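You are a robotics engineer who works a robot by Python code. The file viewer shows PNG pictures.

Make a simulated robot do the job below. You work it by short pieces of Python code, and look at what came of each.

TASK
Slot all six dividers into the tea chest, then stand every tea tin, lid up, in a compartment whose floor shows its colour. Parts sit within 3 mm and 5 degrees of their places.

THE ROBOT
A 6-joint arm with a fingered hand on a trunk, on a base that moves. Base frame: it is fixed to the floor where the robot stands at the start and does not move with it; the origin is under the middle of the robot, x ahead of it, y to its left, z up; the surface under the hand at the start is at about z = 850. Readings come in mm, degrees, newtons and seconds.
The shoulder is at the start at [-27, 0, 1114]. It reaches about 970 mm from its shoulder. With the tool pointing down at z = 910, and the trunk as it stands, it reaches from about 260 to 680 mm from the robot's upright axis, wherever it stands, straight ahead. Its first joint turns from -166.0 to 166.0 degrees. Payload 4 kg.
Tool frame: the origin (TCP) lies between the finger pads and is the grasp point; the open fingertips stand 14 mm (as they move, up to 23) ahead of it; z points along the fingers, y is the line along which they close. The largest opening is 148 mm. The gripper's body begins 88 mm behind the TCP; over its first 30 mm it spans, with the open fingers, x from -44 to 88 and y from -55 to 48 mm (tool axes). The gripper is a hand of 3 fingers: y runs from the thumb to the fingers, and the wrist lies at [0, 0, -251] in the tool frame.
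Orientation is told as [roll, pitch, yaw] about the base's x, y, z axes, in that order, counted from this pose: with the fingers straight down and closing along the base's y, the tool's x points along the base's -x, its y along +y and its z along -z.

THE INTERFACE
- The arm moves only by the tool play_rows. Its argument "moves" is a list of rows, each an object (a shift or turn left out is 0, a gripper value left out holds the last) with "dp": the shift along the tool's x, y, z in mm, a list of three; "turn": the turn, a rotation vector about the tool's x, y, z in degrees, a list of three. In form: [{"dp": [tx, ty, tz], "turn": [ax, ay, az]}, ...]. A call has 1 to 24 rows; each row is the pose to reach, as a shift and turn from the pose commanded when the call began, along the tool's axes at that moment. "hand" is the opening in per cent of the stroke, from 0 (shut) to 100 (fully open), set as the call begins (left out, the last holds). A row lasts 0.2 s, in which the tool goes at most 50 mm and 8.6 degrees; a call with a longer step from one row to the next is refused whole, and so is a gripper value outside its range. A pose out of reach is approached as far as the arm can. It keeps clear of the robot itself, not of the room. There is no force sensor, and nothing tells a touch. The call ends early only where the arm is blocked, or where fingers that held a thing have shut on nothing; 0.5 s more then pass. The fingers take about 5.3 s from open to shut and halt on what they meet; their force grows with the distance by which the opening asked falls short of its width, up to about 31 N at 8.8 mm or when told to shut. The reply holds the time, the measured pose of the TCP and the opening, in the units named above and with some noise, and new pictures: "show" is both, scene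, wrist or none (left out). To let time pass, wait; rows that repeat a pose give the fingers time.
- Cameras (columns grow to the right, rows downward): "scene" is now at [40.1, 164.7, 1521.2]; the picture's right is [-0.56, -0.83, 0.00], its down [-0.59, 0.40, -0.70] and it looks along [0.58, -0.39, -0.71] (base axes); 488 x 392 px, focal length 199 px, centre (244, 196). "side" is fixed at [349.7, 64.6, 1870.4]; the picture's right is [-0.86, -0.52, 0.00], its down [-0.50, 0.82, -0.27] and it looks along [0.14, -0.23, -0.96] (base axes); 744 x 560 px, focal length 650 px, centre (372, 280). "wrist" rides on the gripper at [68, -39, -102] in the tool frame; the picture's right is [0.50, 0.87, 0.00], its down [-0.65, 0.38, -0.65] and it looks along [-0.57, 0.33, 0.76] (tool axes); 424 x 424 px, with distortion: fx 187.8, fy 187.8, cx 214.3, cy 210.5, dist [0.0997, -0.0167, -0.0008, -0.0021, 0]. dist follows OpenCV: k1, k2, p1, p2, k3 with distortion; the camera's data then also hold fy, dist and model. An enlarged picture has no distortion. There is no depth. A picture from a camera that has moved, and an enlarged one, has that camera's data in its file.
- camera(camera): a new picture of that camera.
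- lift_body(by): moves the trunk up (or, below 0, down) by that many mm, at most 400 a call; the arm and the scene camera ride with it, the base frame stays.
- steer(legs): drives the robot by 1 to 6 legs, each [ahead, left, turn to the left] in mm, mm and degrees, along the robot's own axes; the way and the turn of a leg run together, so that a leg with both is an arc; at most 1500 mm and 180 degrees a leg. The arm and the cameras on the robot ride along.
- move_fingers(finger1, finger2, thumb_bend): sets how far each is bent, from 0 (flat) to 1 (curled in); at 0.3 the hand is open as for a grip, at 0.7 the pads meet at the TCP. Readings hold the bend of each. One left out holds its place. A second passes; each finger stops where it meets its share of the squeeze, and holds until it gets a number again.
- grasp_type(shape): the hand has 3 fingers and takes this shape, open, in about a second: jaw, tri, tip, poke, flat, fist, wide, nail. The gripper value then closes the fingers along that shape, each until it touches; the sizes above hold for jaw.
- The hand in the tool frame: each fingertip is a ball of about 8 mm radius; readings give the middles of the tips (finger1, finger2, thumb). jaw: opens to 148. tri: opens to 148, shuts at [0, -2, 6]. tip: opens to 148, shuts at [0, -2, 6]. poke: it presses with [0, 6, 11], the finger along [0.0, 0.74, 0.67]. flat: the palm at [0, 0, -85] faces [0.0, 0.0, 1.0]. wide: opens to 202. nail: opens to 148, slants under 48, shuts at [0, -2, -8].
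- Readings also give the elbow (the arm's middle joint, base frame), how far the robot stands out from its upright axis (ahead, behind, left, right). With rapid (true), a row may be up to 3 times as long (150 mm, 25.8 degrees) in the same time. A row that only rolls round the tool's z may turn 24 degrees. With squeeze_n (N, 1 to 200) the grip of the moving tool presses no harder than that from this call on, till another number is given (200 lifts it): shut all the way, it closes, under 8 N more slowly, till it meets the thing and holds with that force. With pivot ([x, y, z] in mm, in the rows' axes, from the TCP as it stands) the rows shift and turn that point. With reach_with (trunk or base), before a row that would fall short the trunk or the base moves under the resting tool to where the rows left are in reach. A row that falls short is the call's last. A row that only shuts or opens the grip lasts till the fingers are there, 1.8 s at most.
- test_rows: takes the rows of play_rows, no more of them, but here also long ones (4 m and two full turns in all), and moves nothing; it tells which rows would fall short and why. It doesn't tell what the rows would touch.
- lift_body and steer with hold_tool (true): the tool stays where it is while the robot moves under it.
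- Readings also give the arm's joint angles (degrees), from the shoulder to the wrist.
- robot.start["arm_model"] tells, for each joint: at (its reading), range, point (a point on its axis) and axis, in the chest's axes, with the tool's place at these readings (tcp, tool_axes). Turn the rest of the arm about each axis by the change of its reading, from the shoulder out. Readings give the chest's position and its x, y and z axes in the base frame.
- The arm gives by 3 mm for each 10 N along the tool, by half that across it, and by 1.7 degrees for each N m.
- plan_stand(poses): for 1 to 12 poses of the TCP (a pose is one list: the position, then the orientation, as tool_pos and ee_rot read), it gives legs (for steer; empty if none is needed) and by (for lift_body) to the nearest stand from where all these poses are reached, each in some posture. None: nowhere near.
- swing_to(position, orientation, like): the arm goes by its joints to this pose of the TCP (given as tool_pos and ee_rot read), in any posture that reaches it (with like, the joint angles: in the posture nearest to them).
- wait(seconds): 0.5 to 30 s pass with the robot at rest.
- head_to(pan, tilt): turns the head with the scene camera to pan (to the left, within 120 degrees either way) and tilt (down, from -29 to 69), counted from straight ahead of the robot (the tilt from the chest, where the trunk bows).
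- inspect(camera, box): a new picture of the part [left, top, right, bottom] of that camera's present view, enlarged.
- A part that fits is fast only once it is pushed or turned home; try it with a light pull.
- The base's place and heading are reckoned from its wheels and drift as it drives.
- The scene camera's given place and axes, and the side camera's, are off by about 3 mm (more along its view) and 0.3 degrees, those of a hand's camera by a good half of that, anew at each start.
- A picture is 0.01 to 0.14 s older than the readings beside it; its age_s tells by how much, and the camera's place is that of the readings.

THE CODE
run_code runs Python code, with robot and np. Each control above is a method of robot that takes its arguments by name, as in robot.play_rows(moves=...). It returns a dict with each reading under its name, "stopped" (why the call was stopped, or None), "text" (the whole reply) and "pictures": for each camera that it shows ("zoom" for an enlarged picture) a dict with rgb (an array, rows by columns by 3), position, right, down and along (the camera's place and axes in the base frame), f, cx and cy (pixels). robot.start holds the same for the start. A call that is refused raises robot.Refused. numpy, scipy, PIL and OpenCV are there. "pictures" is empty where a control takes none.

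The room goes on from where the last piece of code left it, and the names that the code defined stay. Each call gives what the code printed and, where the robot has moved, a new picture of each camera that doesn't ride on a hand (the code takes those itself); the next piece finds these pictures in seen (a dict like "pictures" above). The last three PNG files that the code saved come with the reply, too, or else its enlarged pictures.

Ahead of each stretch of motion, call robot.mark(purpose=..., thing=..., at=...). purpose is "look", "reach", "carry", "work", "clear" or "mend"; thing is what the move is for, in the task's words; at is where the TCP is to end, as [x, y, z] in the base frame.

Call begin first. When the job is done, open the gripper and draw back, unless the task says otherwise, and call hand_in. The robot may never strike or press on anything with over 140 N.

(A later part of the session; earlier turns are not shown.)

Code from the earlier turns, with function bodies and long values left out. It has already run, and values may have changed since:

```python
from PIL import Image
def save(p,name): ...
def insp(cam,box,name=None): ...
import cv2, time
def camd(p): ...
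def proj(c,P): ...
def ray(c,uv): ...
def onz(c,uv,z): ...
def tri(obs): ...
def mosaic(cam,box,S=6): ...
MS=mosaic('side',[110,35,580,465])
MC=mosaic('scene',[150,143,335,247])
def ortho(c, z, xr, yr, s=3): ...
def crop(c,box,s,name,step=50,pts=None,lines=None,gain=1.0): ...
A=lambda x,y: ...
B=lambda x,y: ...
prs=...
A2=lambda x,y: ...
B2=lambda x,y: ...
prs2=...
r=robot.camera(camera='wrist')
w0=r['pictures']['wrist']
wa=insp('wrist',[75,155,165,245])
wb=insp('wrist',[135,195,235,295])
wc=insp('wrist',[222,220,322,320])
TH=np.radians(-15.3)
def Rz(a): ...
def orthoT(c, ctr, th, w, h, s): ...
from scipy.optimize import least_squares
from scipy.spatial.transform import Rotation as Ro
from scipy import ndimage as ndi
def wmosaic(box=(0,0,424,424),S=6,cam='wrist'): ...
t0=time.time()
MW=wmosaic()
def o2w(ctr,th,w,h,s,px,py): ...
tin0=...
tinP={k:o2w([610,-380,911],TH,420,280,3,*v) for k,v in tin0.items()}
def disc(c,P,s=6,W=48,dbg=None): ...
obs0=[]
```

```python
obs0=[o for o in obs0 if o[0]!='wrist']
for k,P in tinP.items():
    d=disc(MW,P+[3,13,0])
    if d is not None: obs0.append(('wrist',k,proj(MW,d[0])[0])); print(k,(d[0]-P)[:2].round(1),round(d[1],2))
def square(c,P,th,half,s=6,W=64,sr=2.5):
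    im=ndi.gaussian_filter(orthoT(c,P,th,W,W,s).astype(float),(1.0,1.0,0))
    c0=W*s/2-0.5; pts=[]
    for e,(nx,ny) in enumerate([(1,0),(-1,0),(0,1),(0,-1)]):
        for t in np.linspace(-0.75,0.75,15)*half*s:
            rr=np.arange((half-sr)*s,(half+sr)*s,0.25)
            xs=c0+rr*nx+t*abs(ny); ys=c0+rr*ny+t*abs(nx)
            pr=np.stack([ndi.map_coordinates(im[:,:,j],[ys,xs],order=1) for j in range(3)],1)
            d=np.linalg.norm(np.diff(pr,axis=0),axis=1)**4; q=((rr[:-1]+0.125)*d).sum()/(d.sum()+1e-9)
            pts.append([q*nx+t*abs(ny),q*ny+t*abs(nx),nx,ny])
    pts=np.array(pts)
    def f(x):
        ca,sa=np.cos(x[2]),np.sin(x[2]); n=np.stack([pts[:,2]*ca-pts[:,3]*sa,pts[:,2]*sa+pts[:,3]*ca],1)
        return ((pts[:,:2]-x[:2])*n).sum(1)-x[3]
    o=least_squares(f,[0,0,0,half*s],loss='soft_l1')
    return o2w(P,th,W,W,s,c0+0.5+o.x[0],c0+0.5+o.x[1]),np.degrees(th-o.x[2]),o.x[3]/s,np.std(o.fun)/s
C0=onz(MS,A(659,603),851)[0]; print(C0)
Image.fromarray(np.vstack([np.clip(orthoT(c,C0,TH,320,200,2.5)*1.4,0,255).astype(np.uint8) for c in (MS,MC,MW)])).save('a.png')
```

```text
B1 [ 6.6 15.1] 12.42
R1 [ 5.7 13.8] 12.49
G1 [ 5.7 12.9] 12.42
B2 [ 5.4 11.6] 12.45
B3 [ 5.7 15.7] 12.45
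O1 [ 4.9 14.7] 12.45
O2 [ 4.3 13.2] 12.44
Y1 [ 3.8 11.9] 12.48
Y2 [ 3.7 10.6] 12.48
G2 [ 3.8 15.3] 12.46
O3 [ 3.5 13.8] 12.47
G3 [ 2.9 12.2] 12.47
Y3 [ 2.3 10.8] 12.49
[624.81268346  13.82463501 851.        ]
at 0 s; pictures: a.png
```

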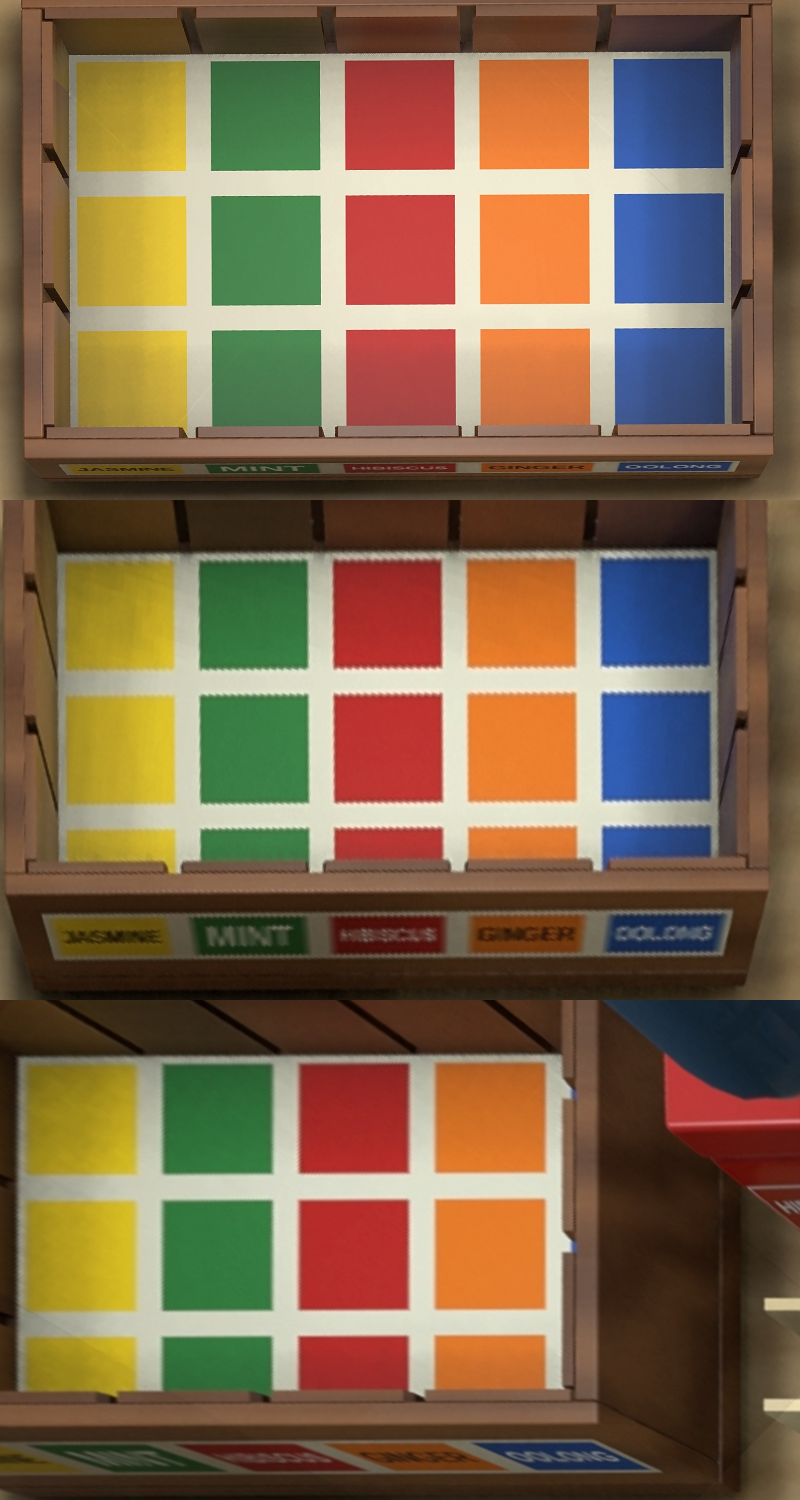

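```python
TH=np.radians(-15.0)
sqobs=[]
for nm,c,off,cells in (('side',MS,(0,0),[(i,j) for i in (0,1) for j in range(-2,3)]),('scene',MC,(1,4.7),[(i,j) for i in (0,1) for j in range(-2,3)]),('wrist',MW,(-1.7,18.5),[(i,j) for i in (0,1) for j in range(-1,3)])):
    for i,j in cells:
        P=C0+Rz(TH)@np.array([i*53.8+off[0],j*53.9+off[1],0])
        Q,a,h,e=square(c,P,TH,21.9); Q,a,h,e=square(c,Q,TH,21.9,sr=1.5)
        sqobs.append((nm,(i,j),proj(c,Q)[0]))
        if j==0: print(nm,i,j,Q.round(2),round(a,2),round(h,2),round(e,2))
def adj(c,d):
    c2=dict(c); c2['pos']=c['pos']+np.array(d[:3])@c['R']; c2['R']=Ro.from_rotvec(np.radians(d[3:6])).as_matrix().T@c['R']; return c2
names=list(tinP)
cams0={'side':MS,'scene':MC,'wrist':MW}
sig={'side':np.array([2.5,2.5,4,.25,.25,.25]),'scene':np.array([2.5,2.5,4,.25,.25,.25]),'wrist':np.array([1.4,1.4,2.2,.14,.14,.14])}
def unpack(x):
    cs={n:adj(cams0[n],x[6*i:6*i+6]) for i,n in enumerate(cams0)}
    ch=x[18:23]; zt=x[23]; T={k:np.array([x[24+2*i],x[25+2*i],zt]) for i,k in enumerate(names)}
    return cs,ch,T
def res(x):
    cs,ch,T=unpack(x); r=[]
    for nm,k,uv in obs0: r+=list((proj(cs[nm],T[k])[0]-uv)/0.25)
    for nm,(i,j),uv in sqobs: r+=list((proj(cs[nm],ch[:3]+Rz(ch[3])@np.array([i*ch[4],j*ch[4],0]))[0]-uv)/0.25)
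    for i,n in enumerate(cams0): r+=list(x[6*i:6*i+6]/sig[n])
    return np.array(r)
x0=np.r_[np.zeros(18),C0,TH,53.8,911,np.array([tinP[k][:2] for k in names]).ravel()]
o=least_squares(res,x0); sd_=np.sqrt(np.diag(np.linalg.inv(o.jac.T@o.jac)))
np.set_printoptions(suppress=True,linewidth=200)
print(np.std(o.fun[:-18])*0.25); print(o.x[:18].reshape(3,6).round(2)); print(o.x[18:24].round(2),np.degrees(o.x[21])); print(sd_[:24].round(2))
ba0=o.x.copy()
crop(MW,[0,0,2544,2544],0.5,'a.png',200,gain=1.8);
```

```text
side 0 0 [624.79  13.65 851.  ] -15.02 21.88 0.02
side 1 0 [ 6.7687e+02 -3.5000e-01  8.5100e+02] -15.02 21.89 0.02
scene 0 0 [626.72  18.17 851.  ] -15.02 21.7 0.1
scene 1 0 [678.67   4.25 851.  ] -14.94 21.71 0.12
wrist 0 0 [627.76  32.15 851.  ] -15.22 22.02 0.06
wrist 1 0 [680.45  17.65 851.  ] -15.21 22.01 0.05
0.23006024245256562
[[ 0.6   1.5   1.95 -0.27  0.05  0.03]
 [ 0.24 -1.09 -3.53  0.02  0.18  0.08]
 [-0.4   0.1   0.82 -0.18 -0.03 -0.06]]
[616.59  18.44 863.5   -0.26  52.99 923.39] -15.094831373952209
[1.67 1.53 2.75 0.07 0.06 0.1  1.63 1.47 2.3  0.06 0.09 0.08 1.28 1.28 1.65 0.04 0.07 0.08 2.   1.79 2.22 0.   0.2  2.05]
at 0 s; pictures: a.png
```

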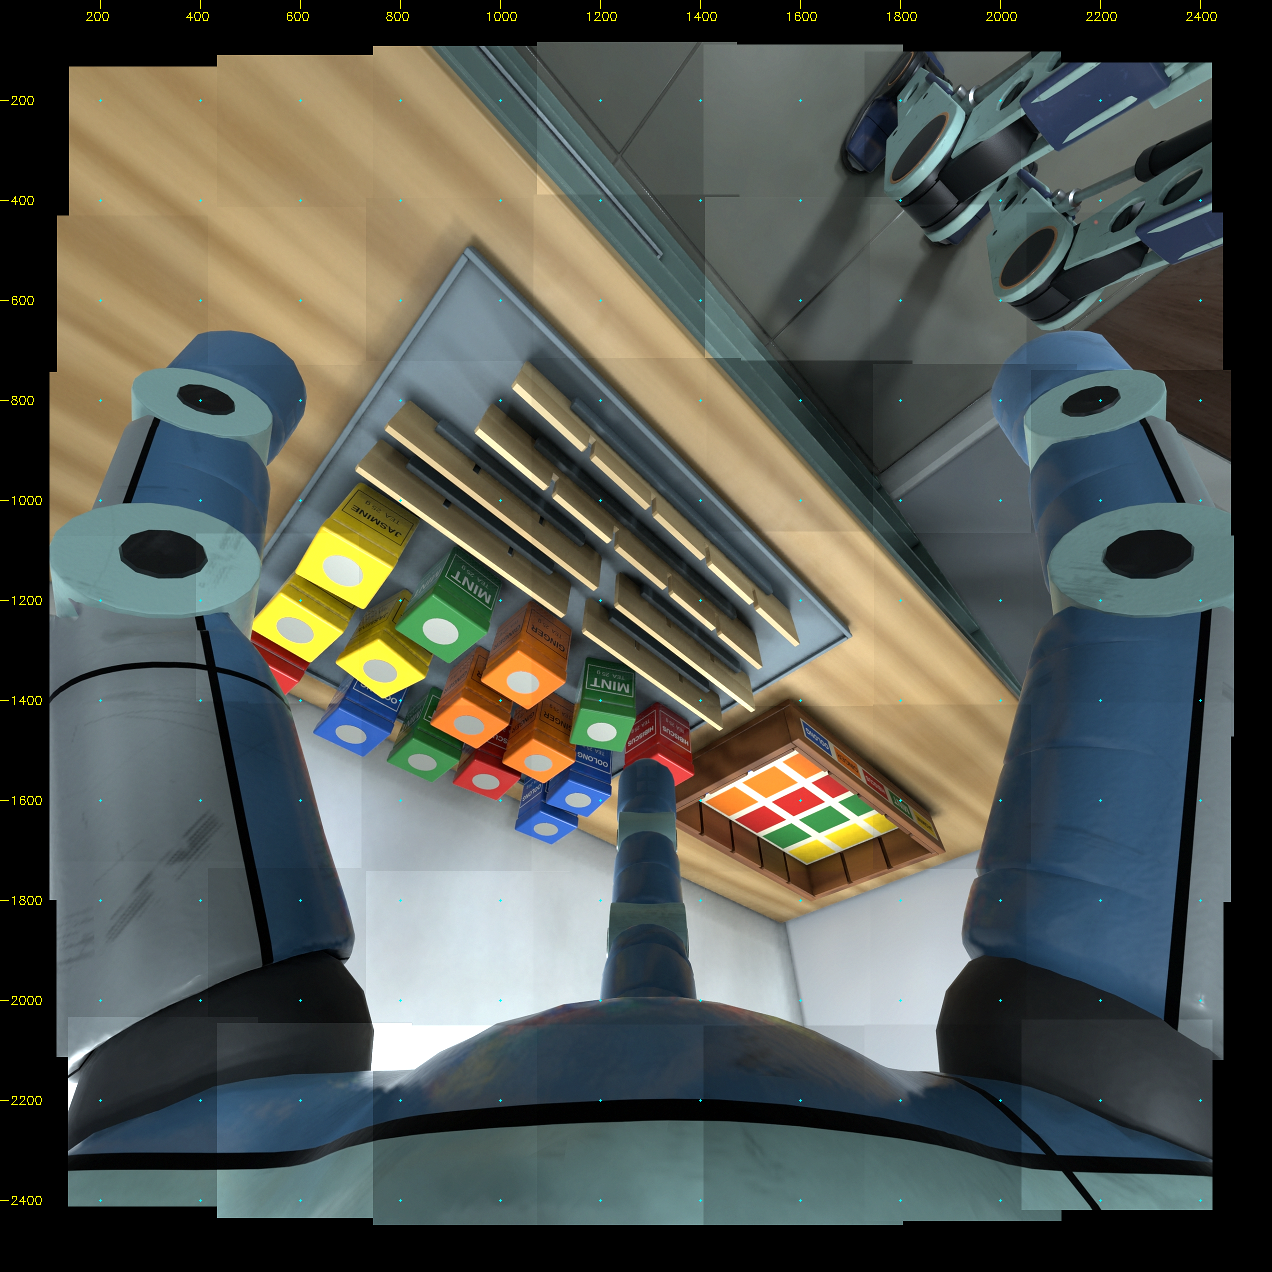

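```python
HS=mosaic('side',[515,130,665,250]); HC=mosaic('scene',[295,130,380,200])
def blob(c,uv,R,thr=0.5):
    x,y=int(uv[0]),int(uv[1]); im=c['rgb'][y-R:y+R,x-R:x+R].astype(float)[:,:,1]
    im=ndi.gaussian_filter(im,0.6)
    lo=np.median(im[R-1:R+2,R-1:R+2]); hi=np.percentile(im,75)
    m=im<lo+thr*(hi-lo); lab,n=ndi.label(m); m=ndi.binary_fill_holes(lab==lab[R,R])
    cy,cx=ndi.center_of_mass(m); return np.array([x-R+cx+0.5,y-R+cy+0.5]),m.sum()
crop(HS,[0,0,900,720],1.3,'a.png',100,gain=1.8); crop(HC,[0,0,510,420],2.4,'b.png',50,gain=1.8);
```

```text
at 0 s; pictures: a.png, b.png
```

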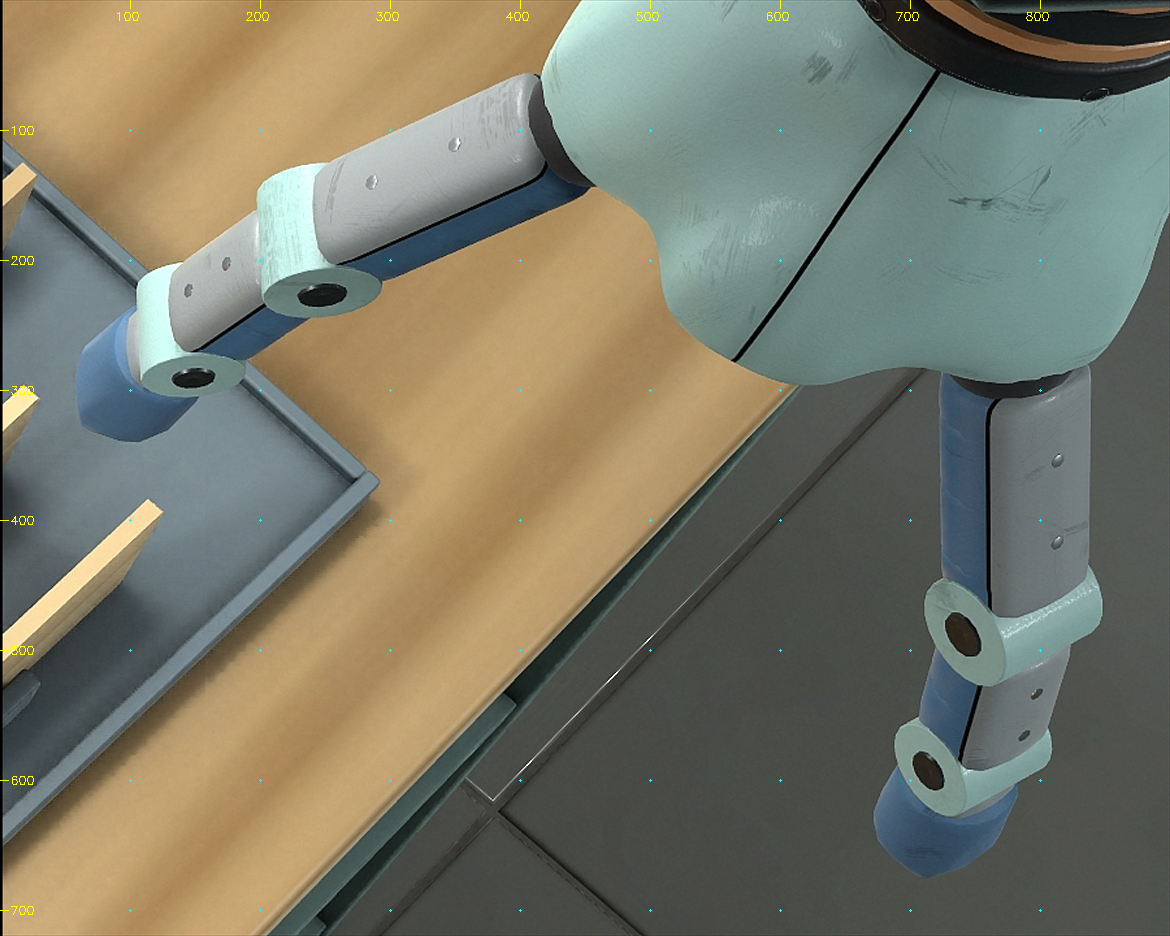

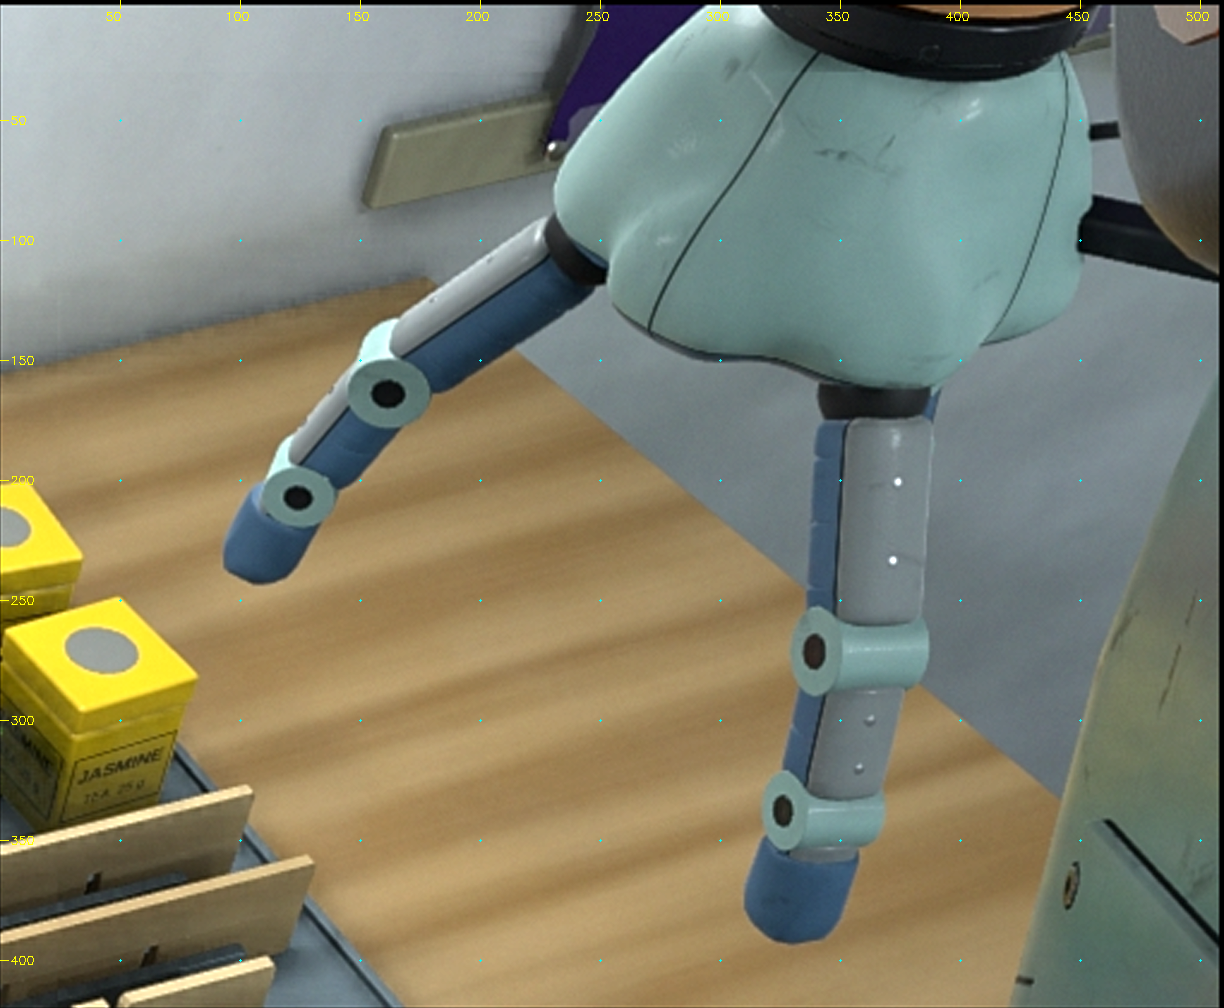

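```python
R0=np.diag([-1.,1,-1])
def Rt(rpy): return Ro.from_euler('xyz',rpy,degrees=True).as_matrix()@R0
def rpy_of(R): return Ro.from_matrix(R@R0.T).as_euler('xyz',degrees=True)
FA={'f1':30,'f2':150,'th':270}
def hinge(f,s,h):
    a=np.radians(FA[f]); return np.array([h[0]*np.cos(a)-s*h[1]*np.sin(a),h[0]*np.sin(a)+s*h[1]*np.cos(a),h[2]])
hobs=[]
for nm,c,f,s,k,uv,R in [('side',HS,'f2',-1,0,(322/1.3,294/1.3),24),('side',HS,'f2',-1,1,(194/1.3,378/1.3),20),('side',HS,'f1',1,0,(962/1.3,634/1.3),22),('side',HS,'f1',1,1,(928/1.3,771/1.3),20),
 ('scene',HC,'f2',-1,0,(388/2.4,393/2.4),11),('scene',HC,'f2',-1,1,(298/2.4,497/2.4),10),('scene',HC,'f1',1,0,(814/2.4,651/2.4),10),('scene',HC,'f1',1,1,(782/2.4,811/2.4),9),
 ('wrist',MW,'th',1,0,(326,1108),105),('wrist',MW,'th',1,1,(412,798),70),('wrist',MW,'f1',-1,0,(2296,1108),105),('wrist',MW,'f1',-1,1,(2182,802),70)]:
    b,n=blob(c,uv,R); print(nm,f,k,b.round(1),np.round(uv,1),n)
    if np.linalg.norm(b-uv)>3: b=np.array(uv)+0.3
    b=b-[c['cx'],c['cy']]+[cams0[nm]['cx'],cams0[nm]['cy']]
    hobs.append((nm,f,s,k,b))
p_start=np.array(robot.start['tool_pos'])
def res2(x):
    r=list(res(x[:54])); cs,_,_=unpack(x); H=x[54:60].reshape(2,3)
    for nm,f,s,k,uv in hobs: r+=list((proj(cs[nm],p_start+R0@hinge(f,s,H[k]))[0]-uv)/(3 if nm=='wrist' else 0.7))
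    return np.array(r)
o=least_squares(res2,np.r_[ba0,65,10,-35,78,9,-8]); sd_=np.sqrt(np.diag(np.linalg.inv(o.jac.T@o.jac)))
print(o.fun[-24:].round(1)); print(o.x[:18].reshape(3,6).round(2)); print(o.x[18:24].round(2),np.degrees(o.x[21]),o.x[54:].round(2)); print(sd_[:24].round(2),sd_[54:].round(2))
ba1=o.x.copy()
cs,ch,T=unpack(ba1)
HS1=adj(HS,ba1[:6]);HC1=adj(HC,ba1[6:12])
def ball(c,P,r):
    d=P-c['pos']; d/=np.linalg.norm(d); a=np.cross(d,[0.3,0.5,1]); a/=np.linalg.norm(a); b=np.cross(d,a)
    return [P+r*(a*np.cos(t)+b*np.sin(t)) for t in np.linspace(0,2*np.pi,40)]
tips=[p_start+R0@hinge(f,0,[82,0,6]) for f in FA]
i1=crop(HS1,[0,100,900,720],1.2,None,100,gain=1.8,lines=[ball(HS1,t,8) for t in tips]); Image.fromarray(i1).save('a.png')
crop(HC1,[60,120,420,420],3,'b.png',50,gain=1.8,lines=[ball(HC1,t,8) for t in tips]);
crop(cs['wrist'],[200,600,2400,1800],0.6,'c.png',200,gain=1.8,lines=[ball(cs['wrist'],t,8) for t in tips]);
```

```text
side f2 0 [248.5 227.3] [247.7 226.2] 517
side f2 1 [149.  291.2] [149.2 290.8] 375
side f1 0 [741.  488.4] [740.  487.7] 660
side f1 1 [714.2 593.4] [713.8 593.1] 490
scene f2 0 [161.7 164.2] [161.7 163.8] 131
scene f2 1 [124.2 207.5] [124.2 207.1] 94
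scene f1 0 [339.4 271.5] [339.2 271.2] 109
scene f1 1 [326.1 338.1] [325.8 337.9] 85
wrist th 0 [ 326.3 1108.8] [ 326 1108] 13375
wrist th 1 [412.5 799.7] [412 798] 5062
wrist f1 0 [2297.5 1109. ] [2296 1108] 13934
wrist f1 1 [2181.4  802.6] [2182  802] 5079
[-0.1 -0.1 -0.2  0.1 -0.4 -0.  -0.3  0.6  0.8  0.4  0.4 -0.4  0.7  0.1  0.7 -0.7 -1.6 -0.2  2.1  0.6 -1.3  0.1  1.7 -0.3]
[[-2.34  1.79  3.03 -0.26  0.02  0.01]
 [-0.9  -1.74 -2.03  0.    0.07  0.07]
 [-0.8   1.79  3.97 -0.18 -0.01 -0.08]]
[619.59  20.11 862.21  -0.26  53.01 922.1 ] -15.072118933020743 [ 66.5    9.06 -48.75  78.2    8.62 -17.22]
[1.15 1.05 2.65 0.05 0.05 0.05 1.2  1.25 2.1  0.04 0.06 0.04 0.12 0.98 1.09 0.03 0.04 0.04 1.23 1.43 2.06 0.   0.19 1.91] [0.24 0.22 1.48 0.28 0.22 1.53]
at 0 s; pictures: a.png, b.png, c.png
```

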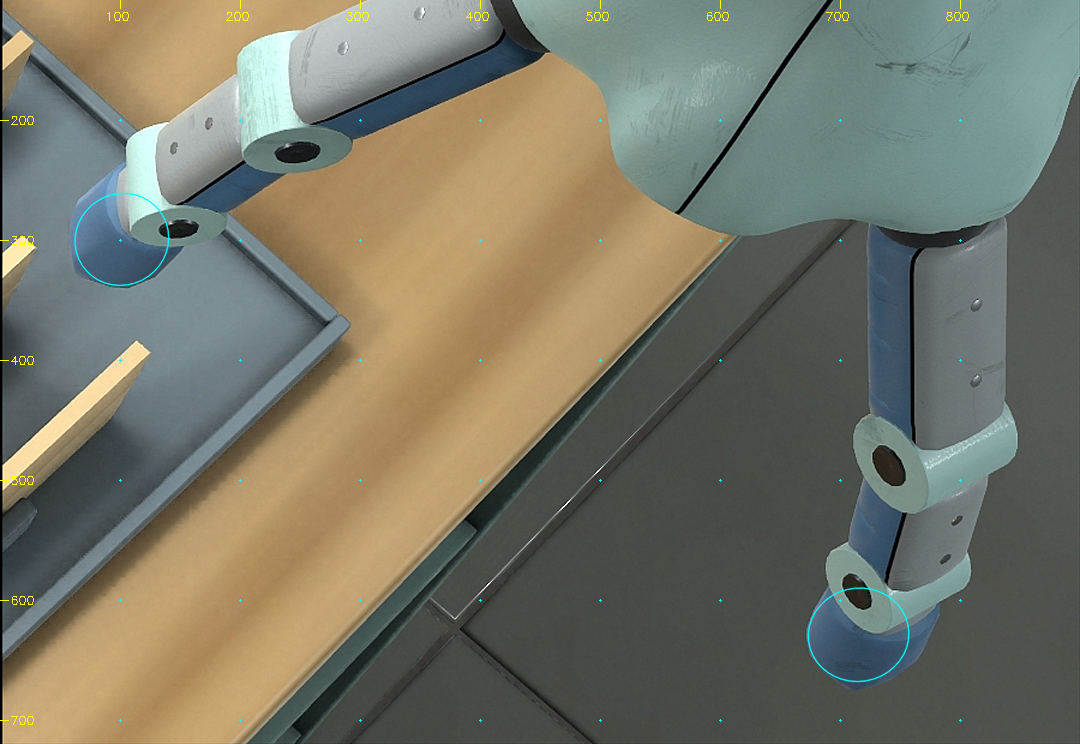

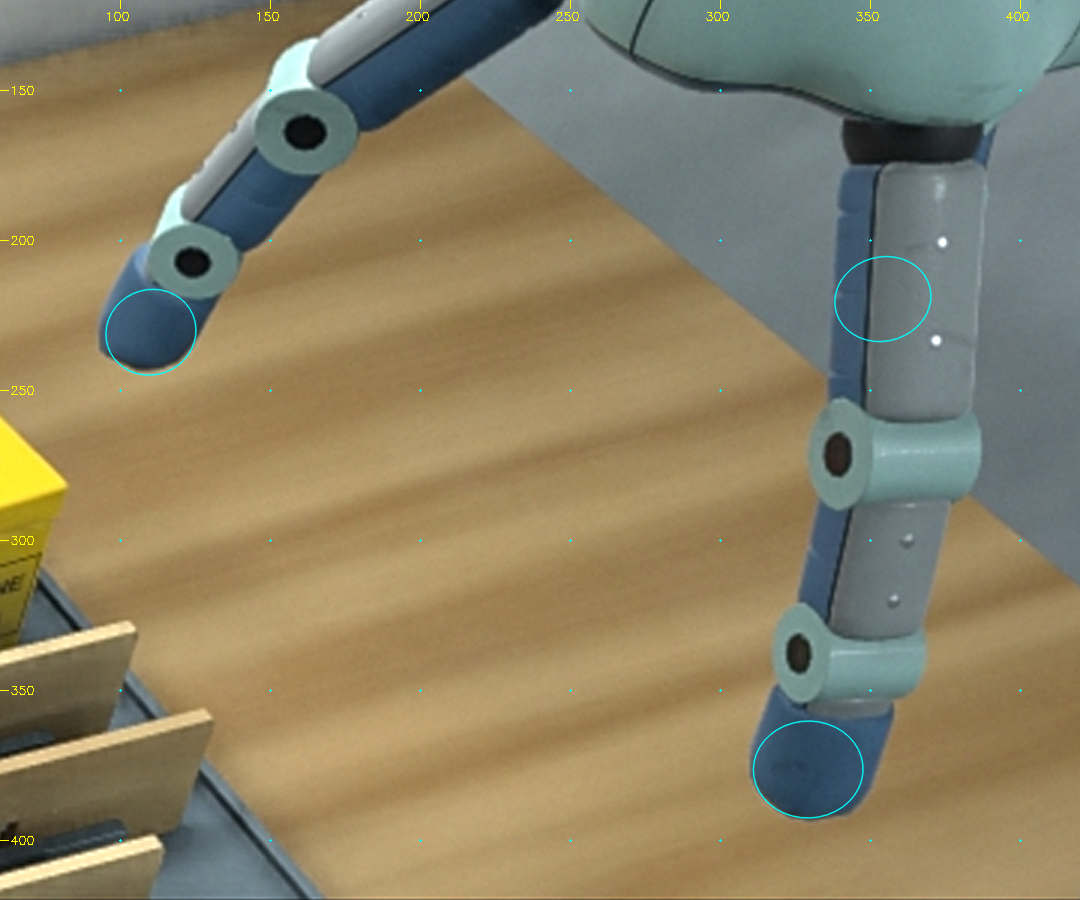

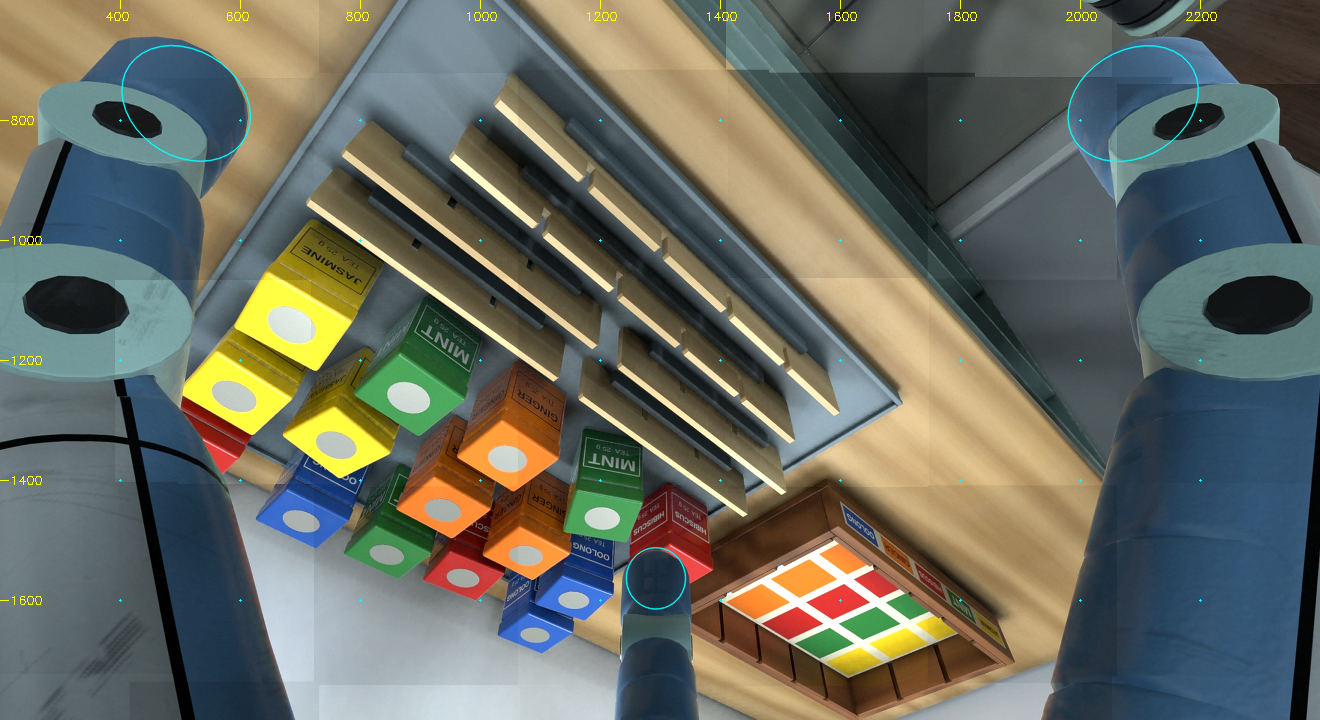

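```python
S1=cs['side'];C1=cs['scene'];W1=cs['wrist']
CH=ch[:3].copy(); CTH=ch[3]
for k,(a,b) in prs.items():
    P,rs=tri([(S1,A(*a)),(C1,B(*b))]); print(k,P.round(1),((P-CH)@Rz(CTH)).round(1),np.round(rs,1))
for k,(a,b) in prs2.items():
    P,rs=tri([(S1,A2(*a)),(C1,B2(*b))]); print(k,P.round(1),np.round(rs,1))
def ogrid(c,ctr,th,w,h,s,gain=1.6,step=5,off=(0,0)):
    cc=np.array(ctr,float)+Rz(th)@np.array([off[0],off[1],0])
    im=np.clip(orthoT(c,cc,th,w,h,s)*gain,0,255).astype(np.uint8)
    for y in np.arange(np.ceil((off[1]-w/2)/step)*step,off[1]+w/2,step):
        X=int((w/2-(y-off[1]))*s); cv2.line(im,(X,0),(X,6),(255,255,0),1); cv2.putText(im,'%d'%y,(X-10,18),0,0.35,(255,255,0),1)
        for x in np.arange(np.ceil((off[0]-h/2)/step)*step,off[0]+h/2,step):
            Y=int((h/2-(x-off[0]))*s); cv2.circle(im,(X,Y),1,(0,255,255),-1)
    for x in np.arange(np.ceil((off[0]-h/2)/step)*step,off[0]+h/2,step):
        Y=int((h/2-(x-off[0]))*s); cv2.putText(im,'%d'%x,(2,Y+4),0,0.35,(255,255,0),1)
    return im
top=CH+[0,0,39.5]
ims=[ogrid(S1,top,CTH,30,30,14,off=o_) for o_ in [(26.5,133),(-26.5,-133),(80,26.5),(-80,-26.5),(-80,79.5),(80,-79.5)]]
Image.fromarray(np.vstack([np.hstack(ims[:3]),np.hstack(ims[3:])])).save('a.png')
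crop(C1,[640,400,840,500],6,'b.png',20,gain=1.8)
crop(S1,[1700,1300,2160,1680],2.7,'c.png',50,gain=1.7);
```

```text
FL [743.1 133.9 899.7] [ 89.7 142.   37.5] [0. 0.]
FR [ 668.7 -139.9  901.1] [  89.  -141.8   38.9] [0. 0.]
NR [497.6 -94.2 900.6] [ -88.  -142.1   38.4] [0.4 0.4]
NL [571.4 179.7 899.9] [-88.1 141.6  37.7] [0.1 0.1]
rFR [634.9  -6.3 861.3] [ 21.7 -21.5  -0.9] [0.2 0.2]
rNR [593.6   4.8 861.8] [-21.2 -21.5  -0.4] [0.1 0.1]
rNL [604.5  46.2 862.1] [-21.4  21.3  -0.2] [0.2 0.2]
rFL [646.2  35.1 861.6] [21.8 21.4 -0.6] [0.2 0.2]
yFL [725.1 123.4 861.2] [ 75.  127.2  -1. ] [0.1 0.1]
bFR [ 658.6 -122.6  861.8] [  74.7 -127.6   -0.4] [0.1 0.1]
NLb [571.4 180.2 854.4] [-88.2 142.   -7.8] [0.6 0.6]
NRb [497.  -93.6 854.6] [ -88.8 -141.7   -7.6] [0.3 0.3]
S1L [ 523.5 -159.1  900. ] [0.1 0.1]
S1R [ 480.1 -312.   900.9] [0. 0.]
S2L [ 489.9 -149.3  900. ] [0.3 0.3]
S2R [ 446.3 -302.1  902. ] [0.2 0.2]
S3L [ 476.1 -332.   900.3] [0.5 0.5]
S3R [ 432.4 -484.3  901.1] [0.2 0.2]
S4L [ 442.1 -322.1  901.1] [0.3 0.3]
S4R [ 399.  -475.7  900.7] [0.1 0.1]
L1L [ 446.5 -175.2  900.5] [0.2 0.2]
L1R [ 374.9 -430.5  901.5] [0.1 0.1]
L2L [ 412.7 -165.5  901.6] [0.1 0.1]
L2R [ 341.5 -421.3  901.2] [0.1 0.1]
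L2Lb [ 409.7 -165.5  862. ] [0.4 0.4]
S2Lb [ 487.7 -148.8  860.4] [0. 0.]
tinG [ 553.2 -259.1  921.3] [0.1 0.1]
at 0 s; pictures: a.png, b.png, c.png
```

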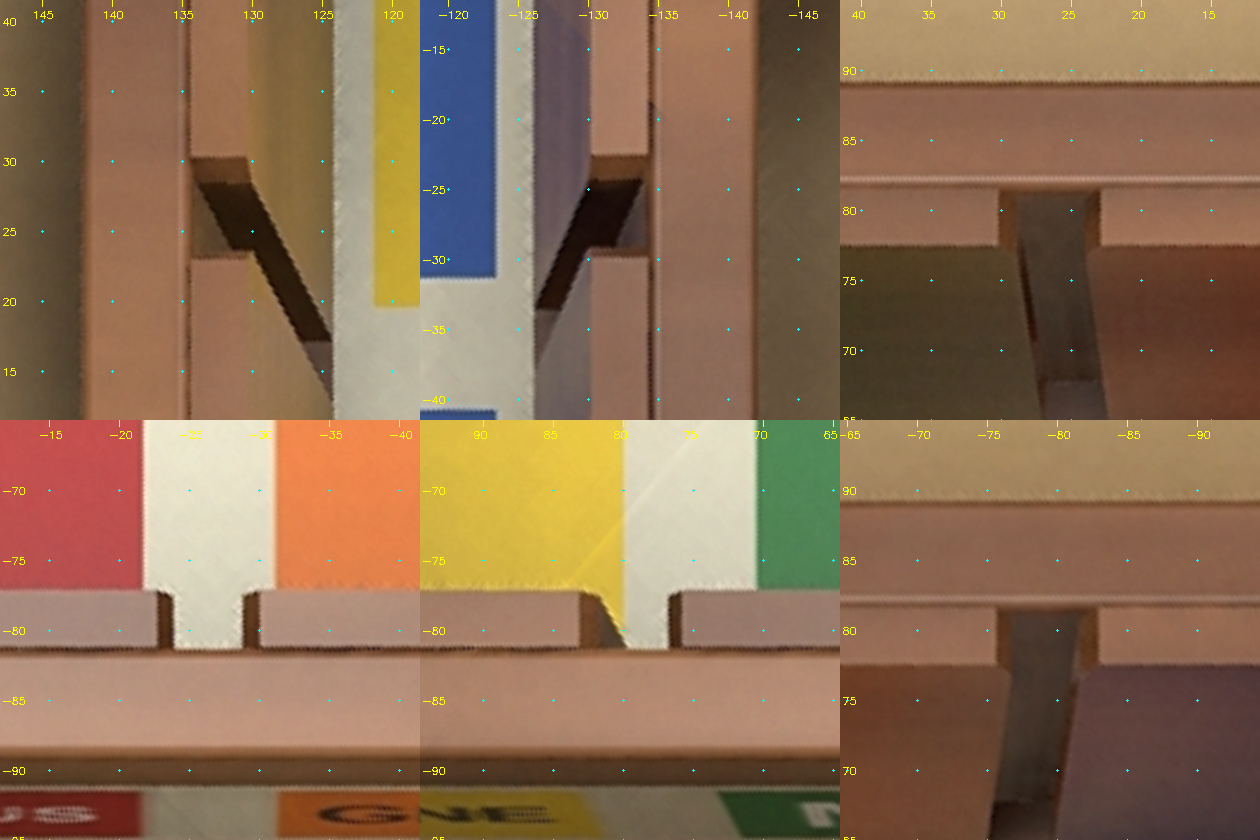

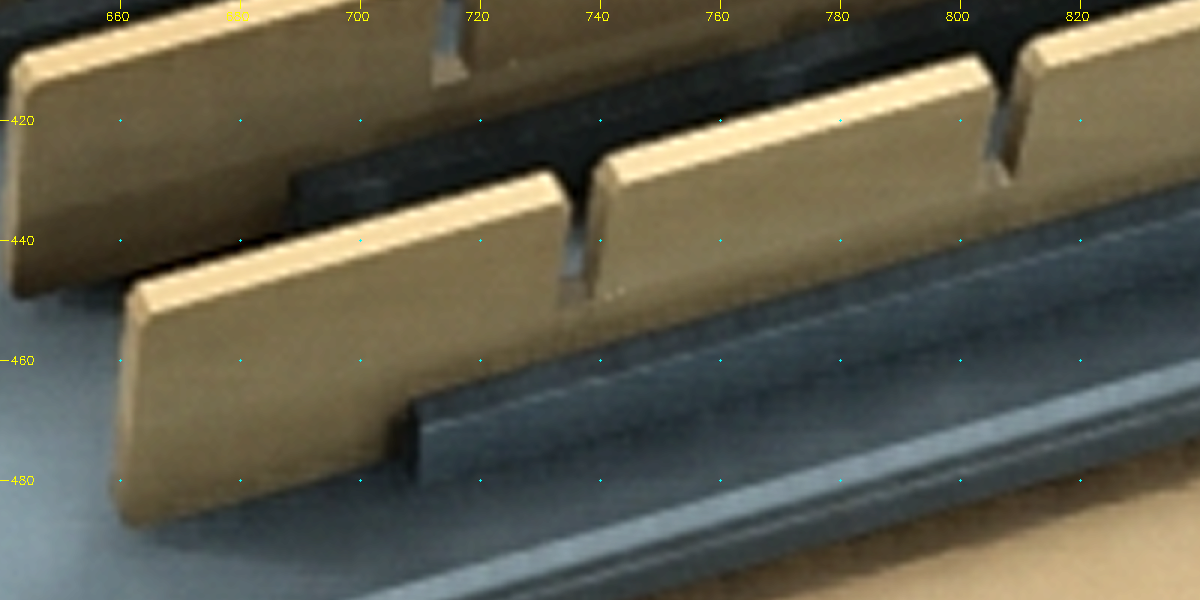

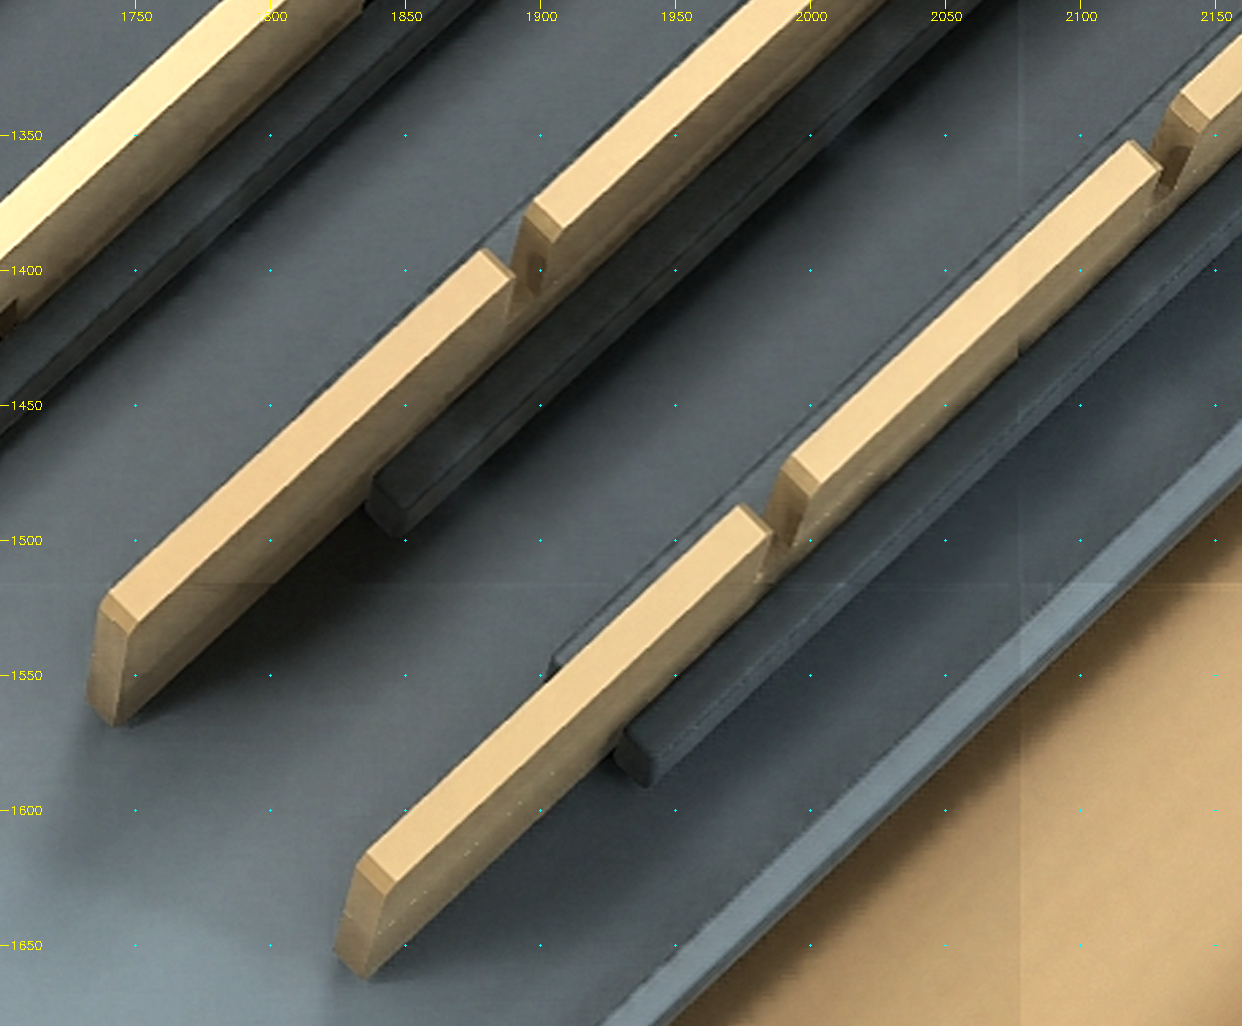

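```python
DV={}
ZT=901.3
for k in ('L1','L2','S1','S2','S3','S4'):
    a=onz(S1,A2(*prs2[k+'L'][0]),ZT)[0]; b=onz(S1,A2(*prs2[k+'R'][0]),ZT)[0]
    d=a-b; DV[k]=dict(c=(a+b)/2,th=np.arctan2(-d[0],d[1]),L=np.linalg.norm(d)); print(k,DV[k]['c'].round(1),np.degrees(DV[k]['th']).round(2),DV[k]['L'].round(1))
ims=[ogrid(S1,DV[k]['c'],DV[k]['th'],30,24,14,off=o_,gain=1.4) for k,o_ in [('L2',(0,130)),('L2',(0,26.5)),('L2',(0,-130)),('S1',(0,78)),('S1',(0,26.5)),('S1',(0,-78))]]
ims+=[ogrid(W1,DV[k]['c'],DV[k]['th'],30,24,14,off=o_,gain=1.8) for k,o_ in [('L2',(0,130)),('L2',(0,26.5)),('L2',(0,-130))]]
Image.fromarray(np.vstack([np.hstack(ims[:3]),np.hstack(ims[3:6]),np.hstack(ims[6:])])).save('a.png')
ps=robot.camera(camera='scene')['pictures']['scene']; SC0=adj(camd(ps),ba1[6:12]); SC0['rgb']=ps['rgb']
pp=robot.camera(camera='side')['pictures']['side']; SS0=adj(camd(pp),ba1[:6]); SS0['rgb']=pp['rgb']
crop(SC0,[0,0,488,392],2.6,'b.png',50,gain=2); crop(SS0,[0,0,744,560],1.7,'c.png',50,gain=2);
```

```text
L1 [ 410.5 -303.   901.3] -15.62 265.3
L2 [ 377.1 -293.5  901.3] -15.57 265.5
S1 [ 501.6 -235.4  901.3] -15.78 158.9
S2 [ 467.9 -225.9  901.3] -15.81 159.4
S3 [ 454.  -408.2  901.3] -15.93 158.5
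S4 [ 420.4 -398.9  901.3] -15.68 159.1
at 0 s; pictures: a.png, b.png, c.png
```

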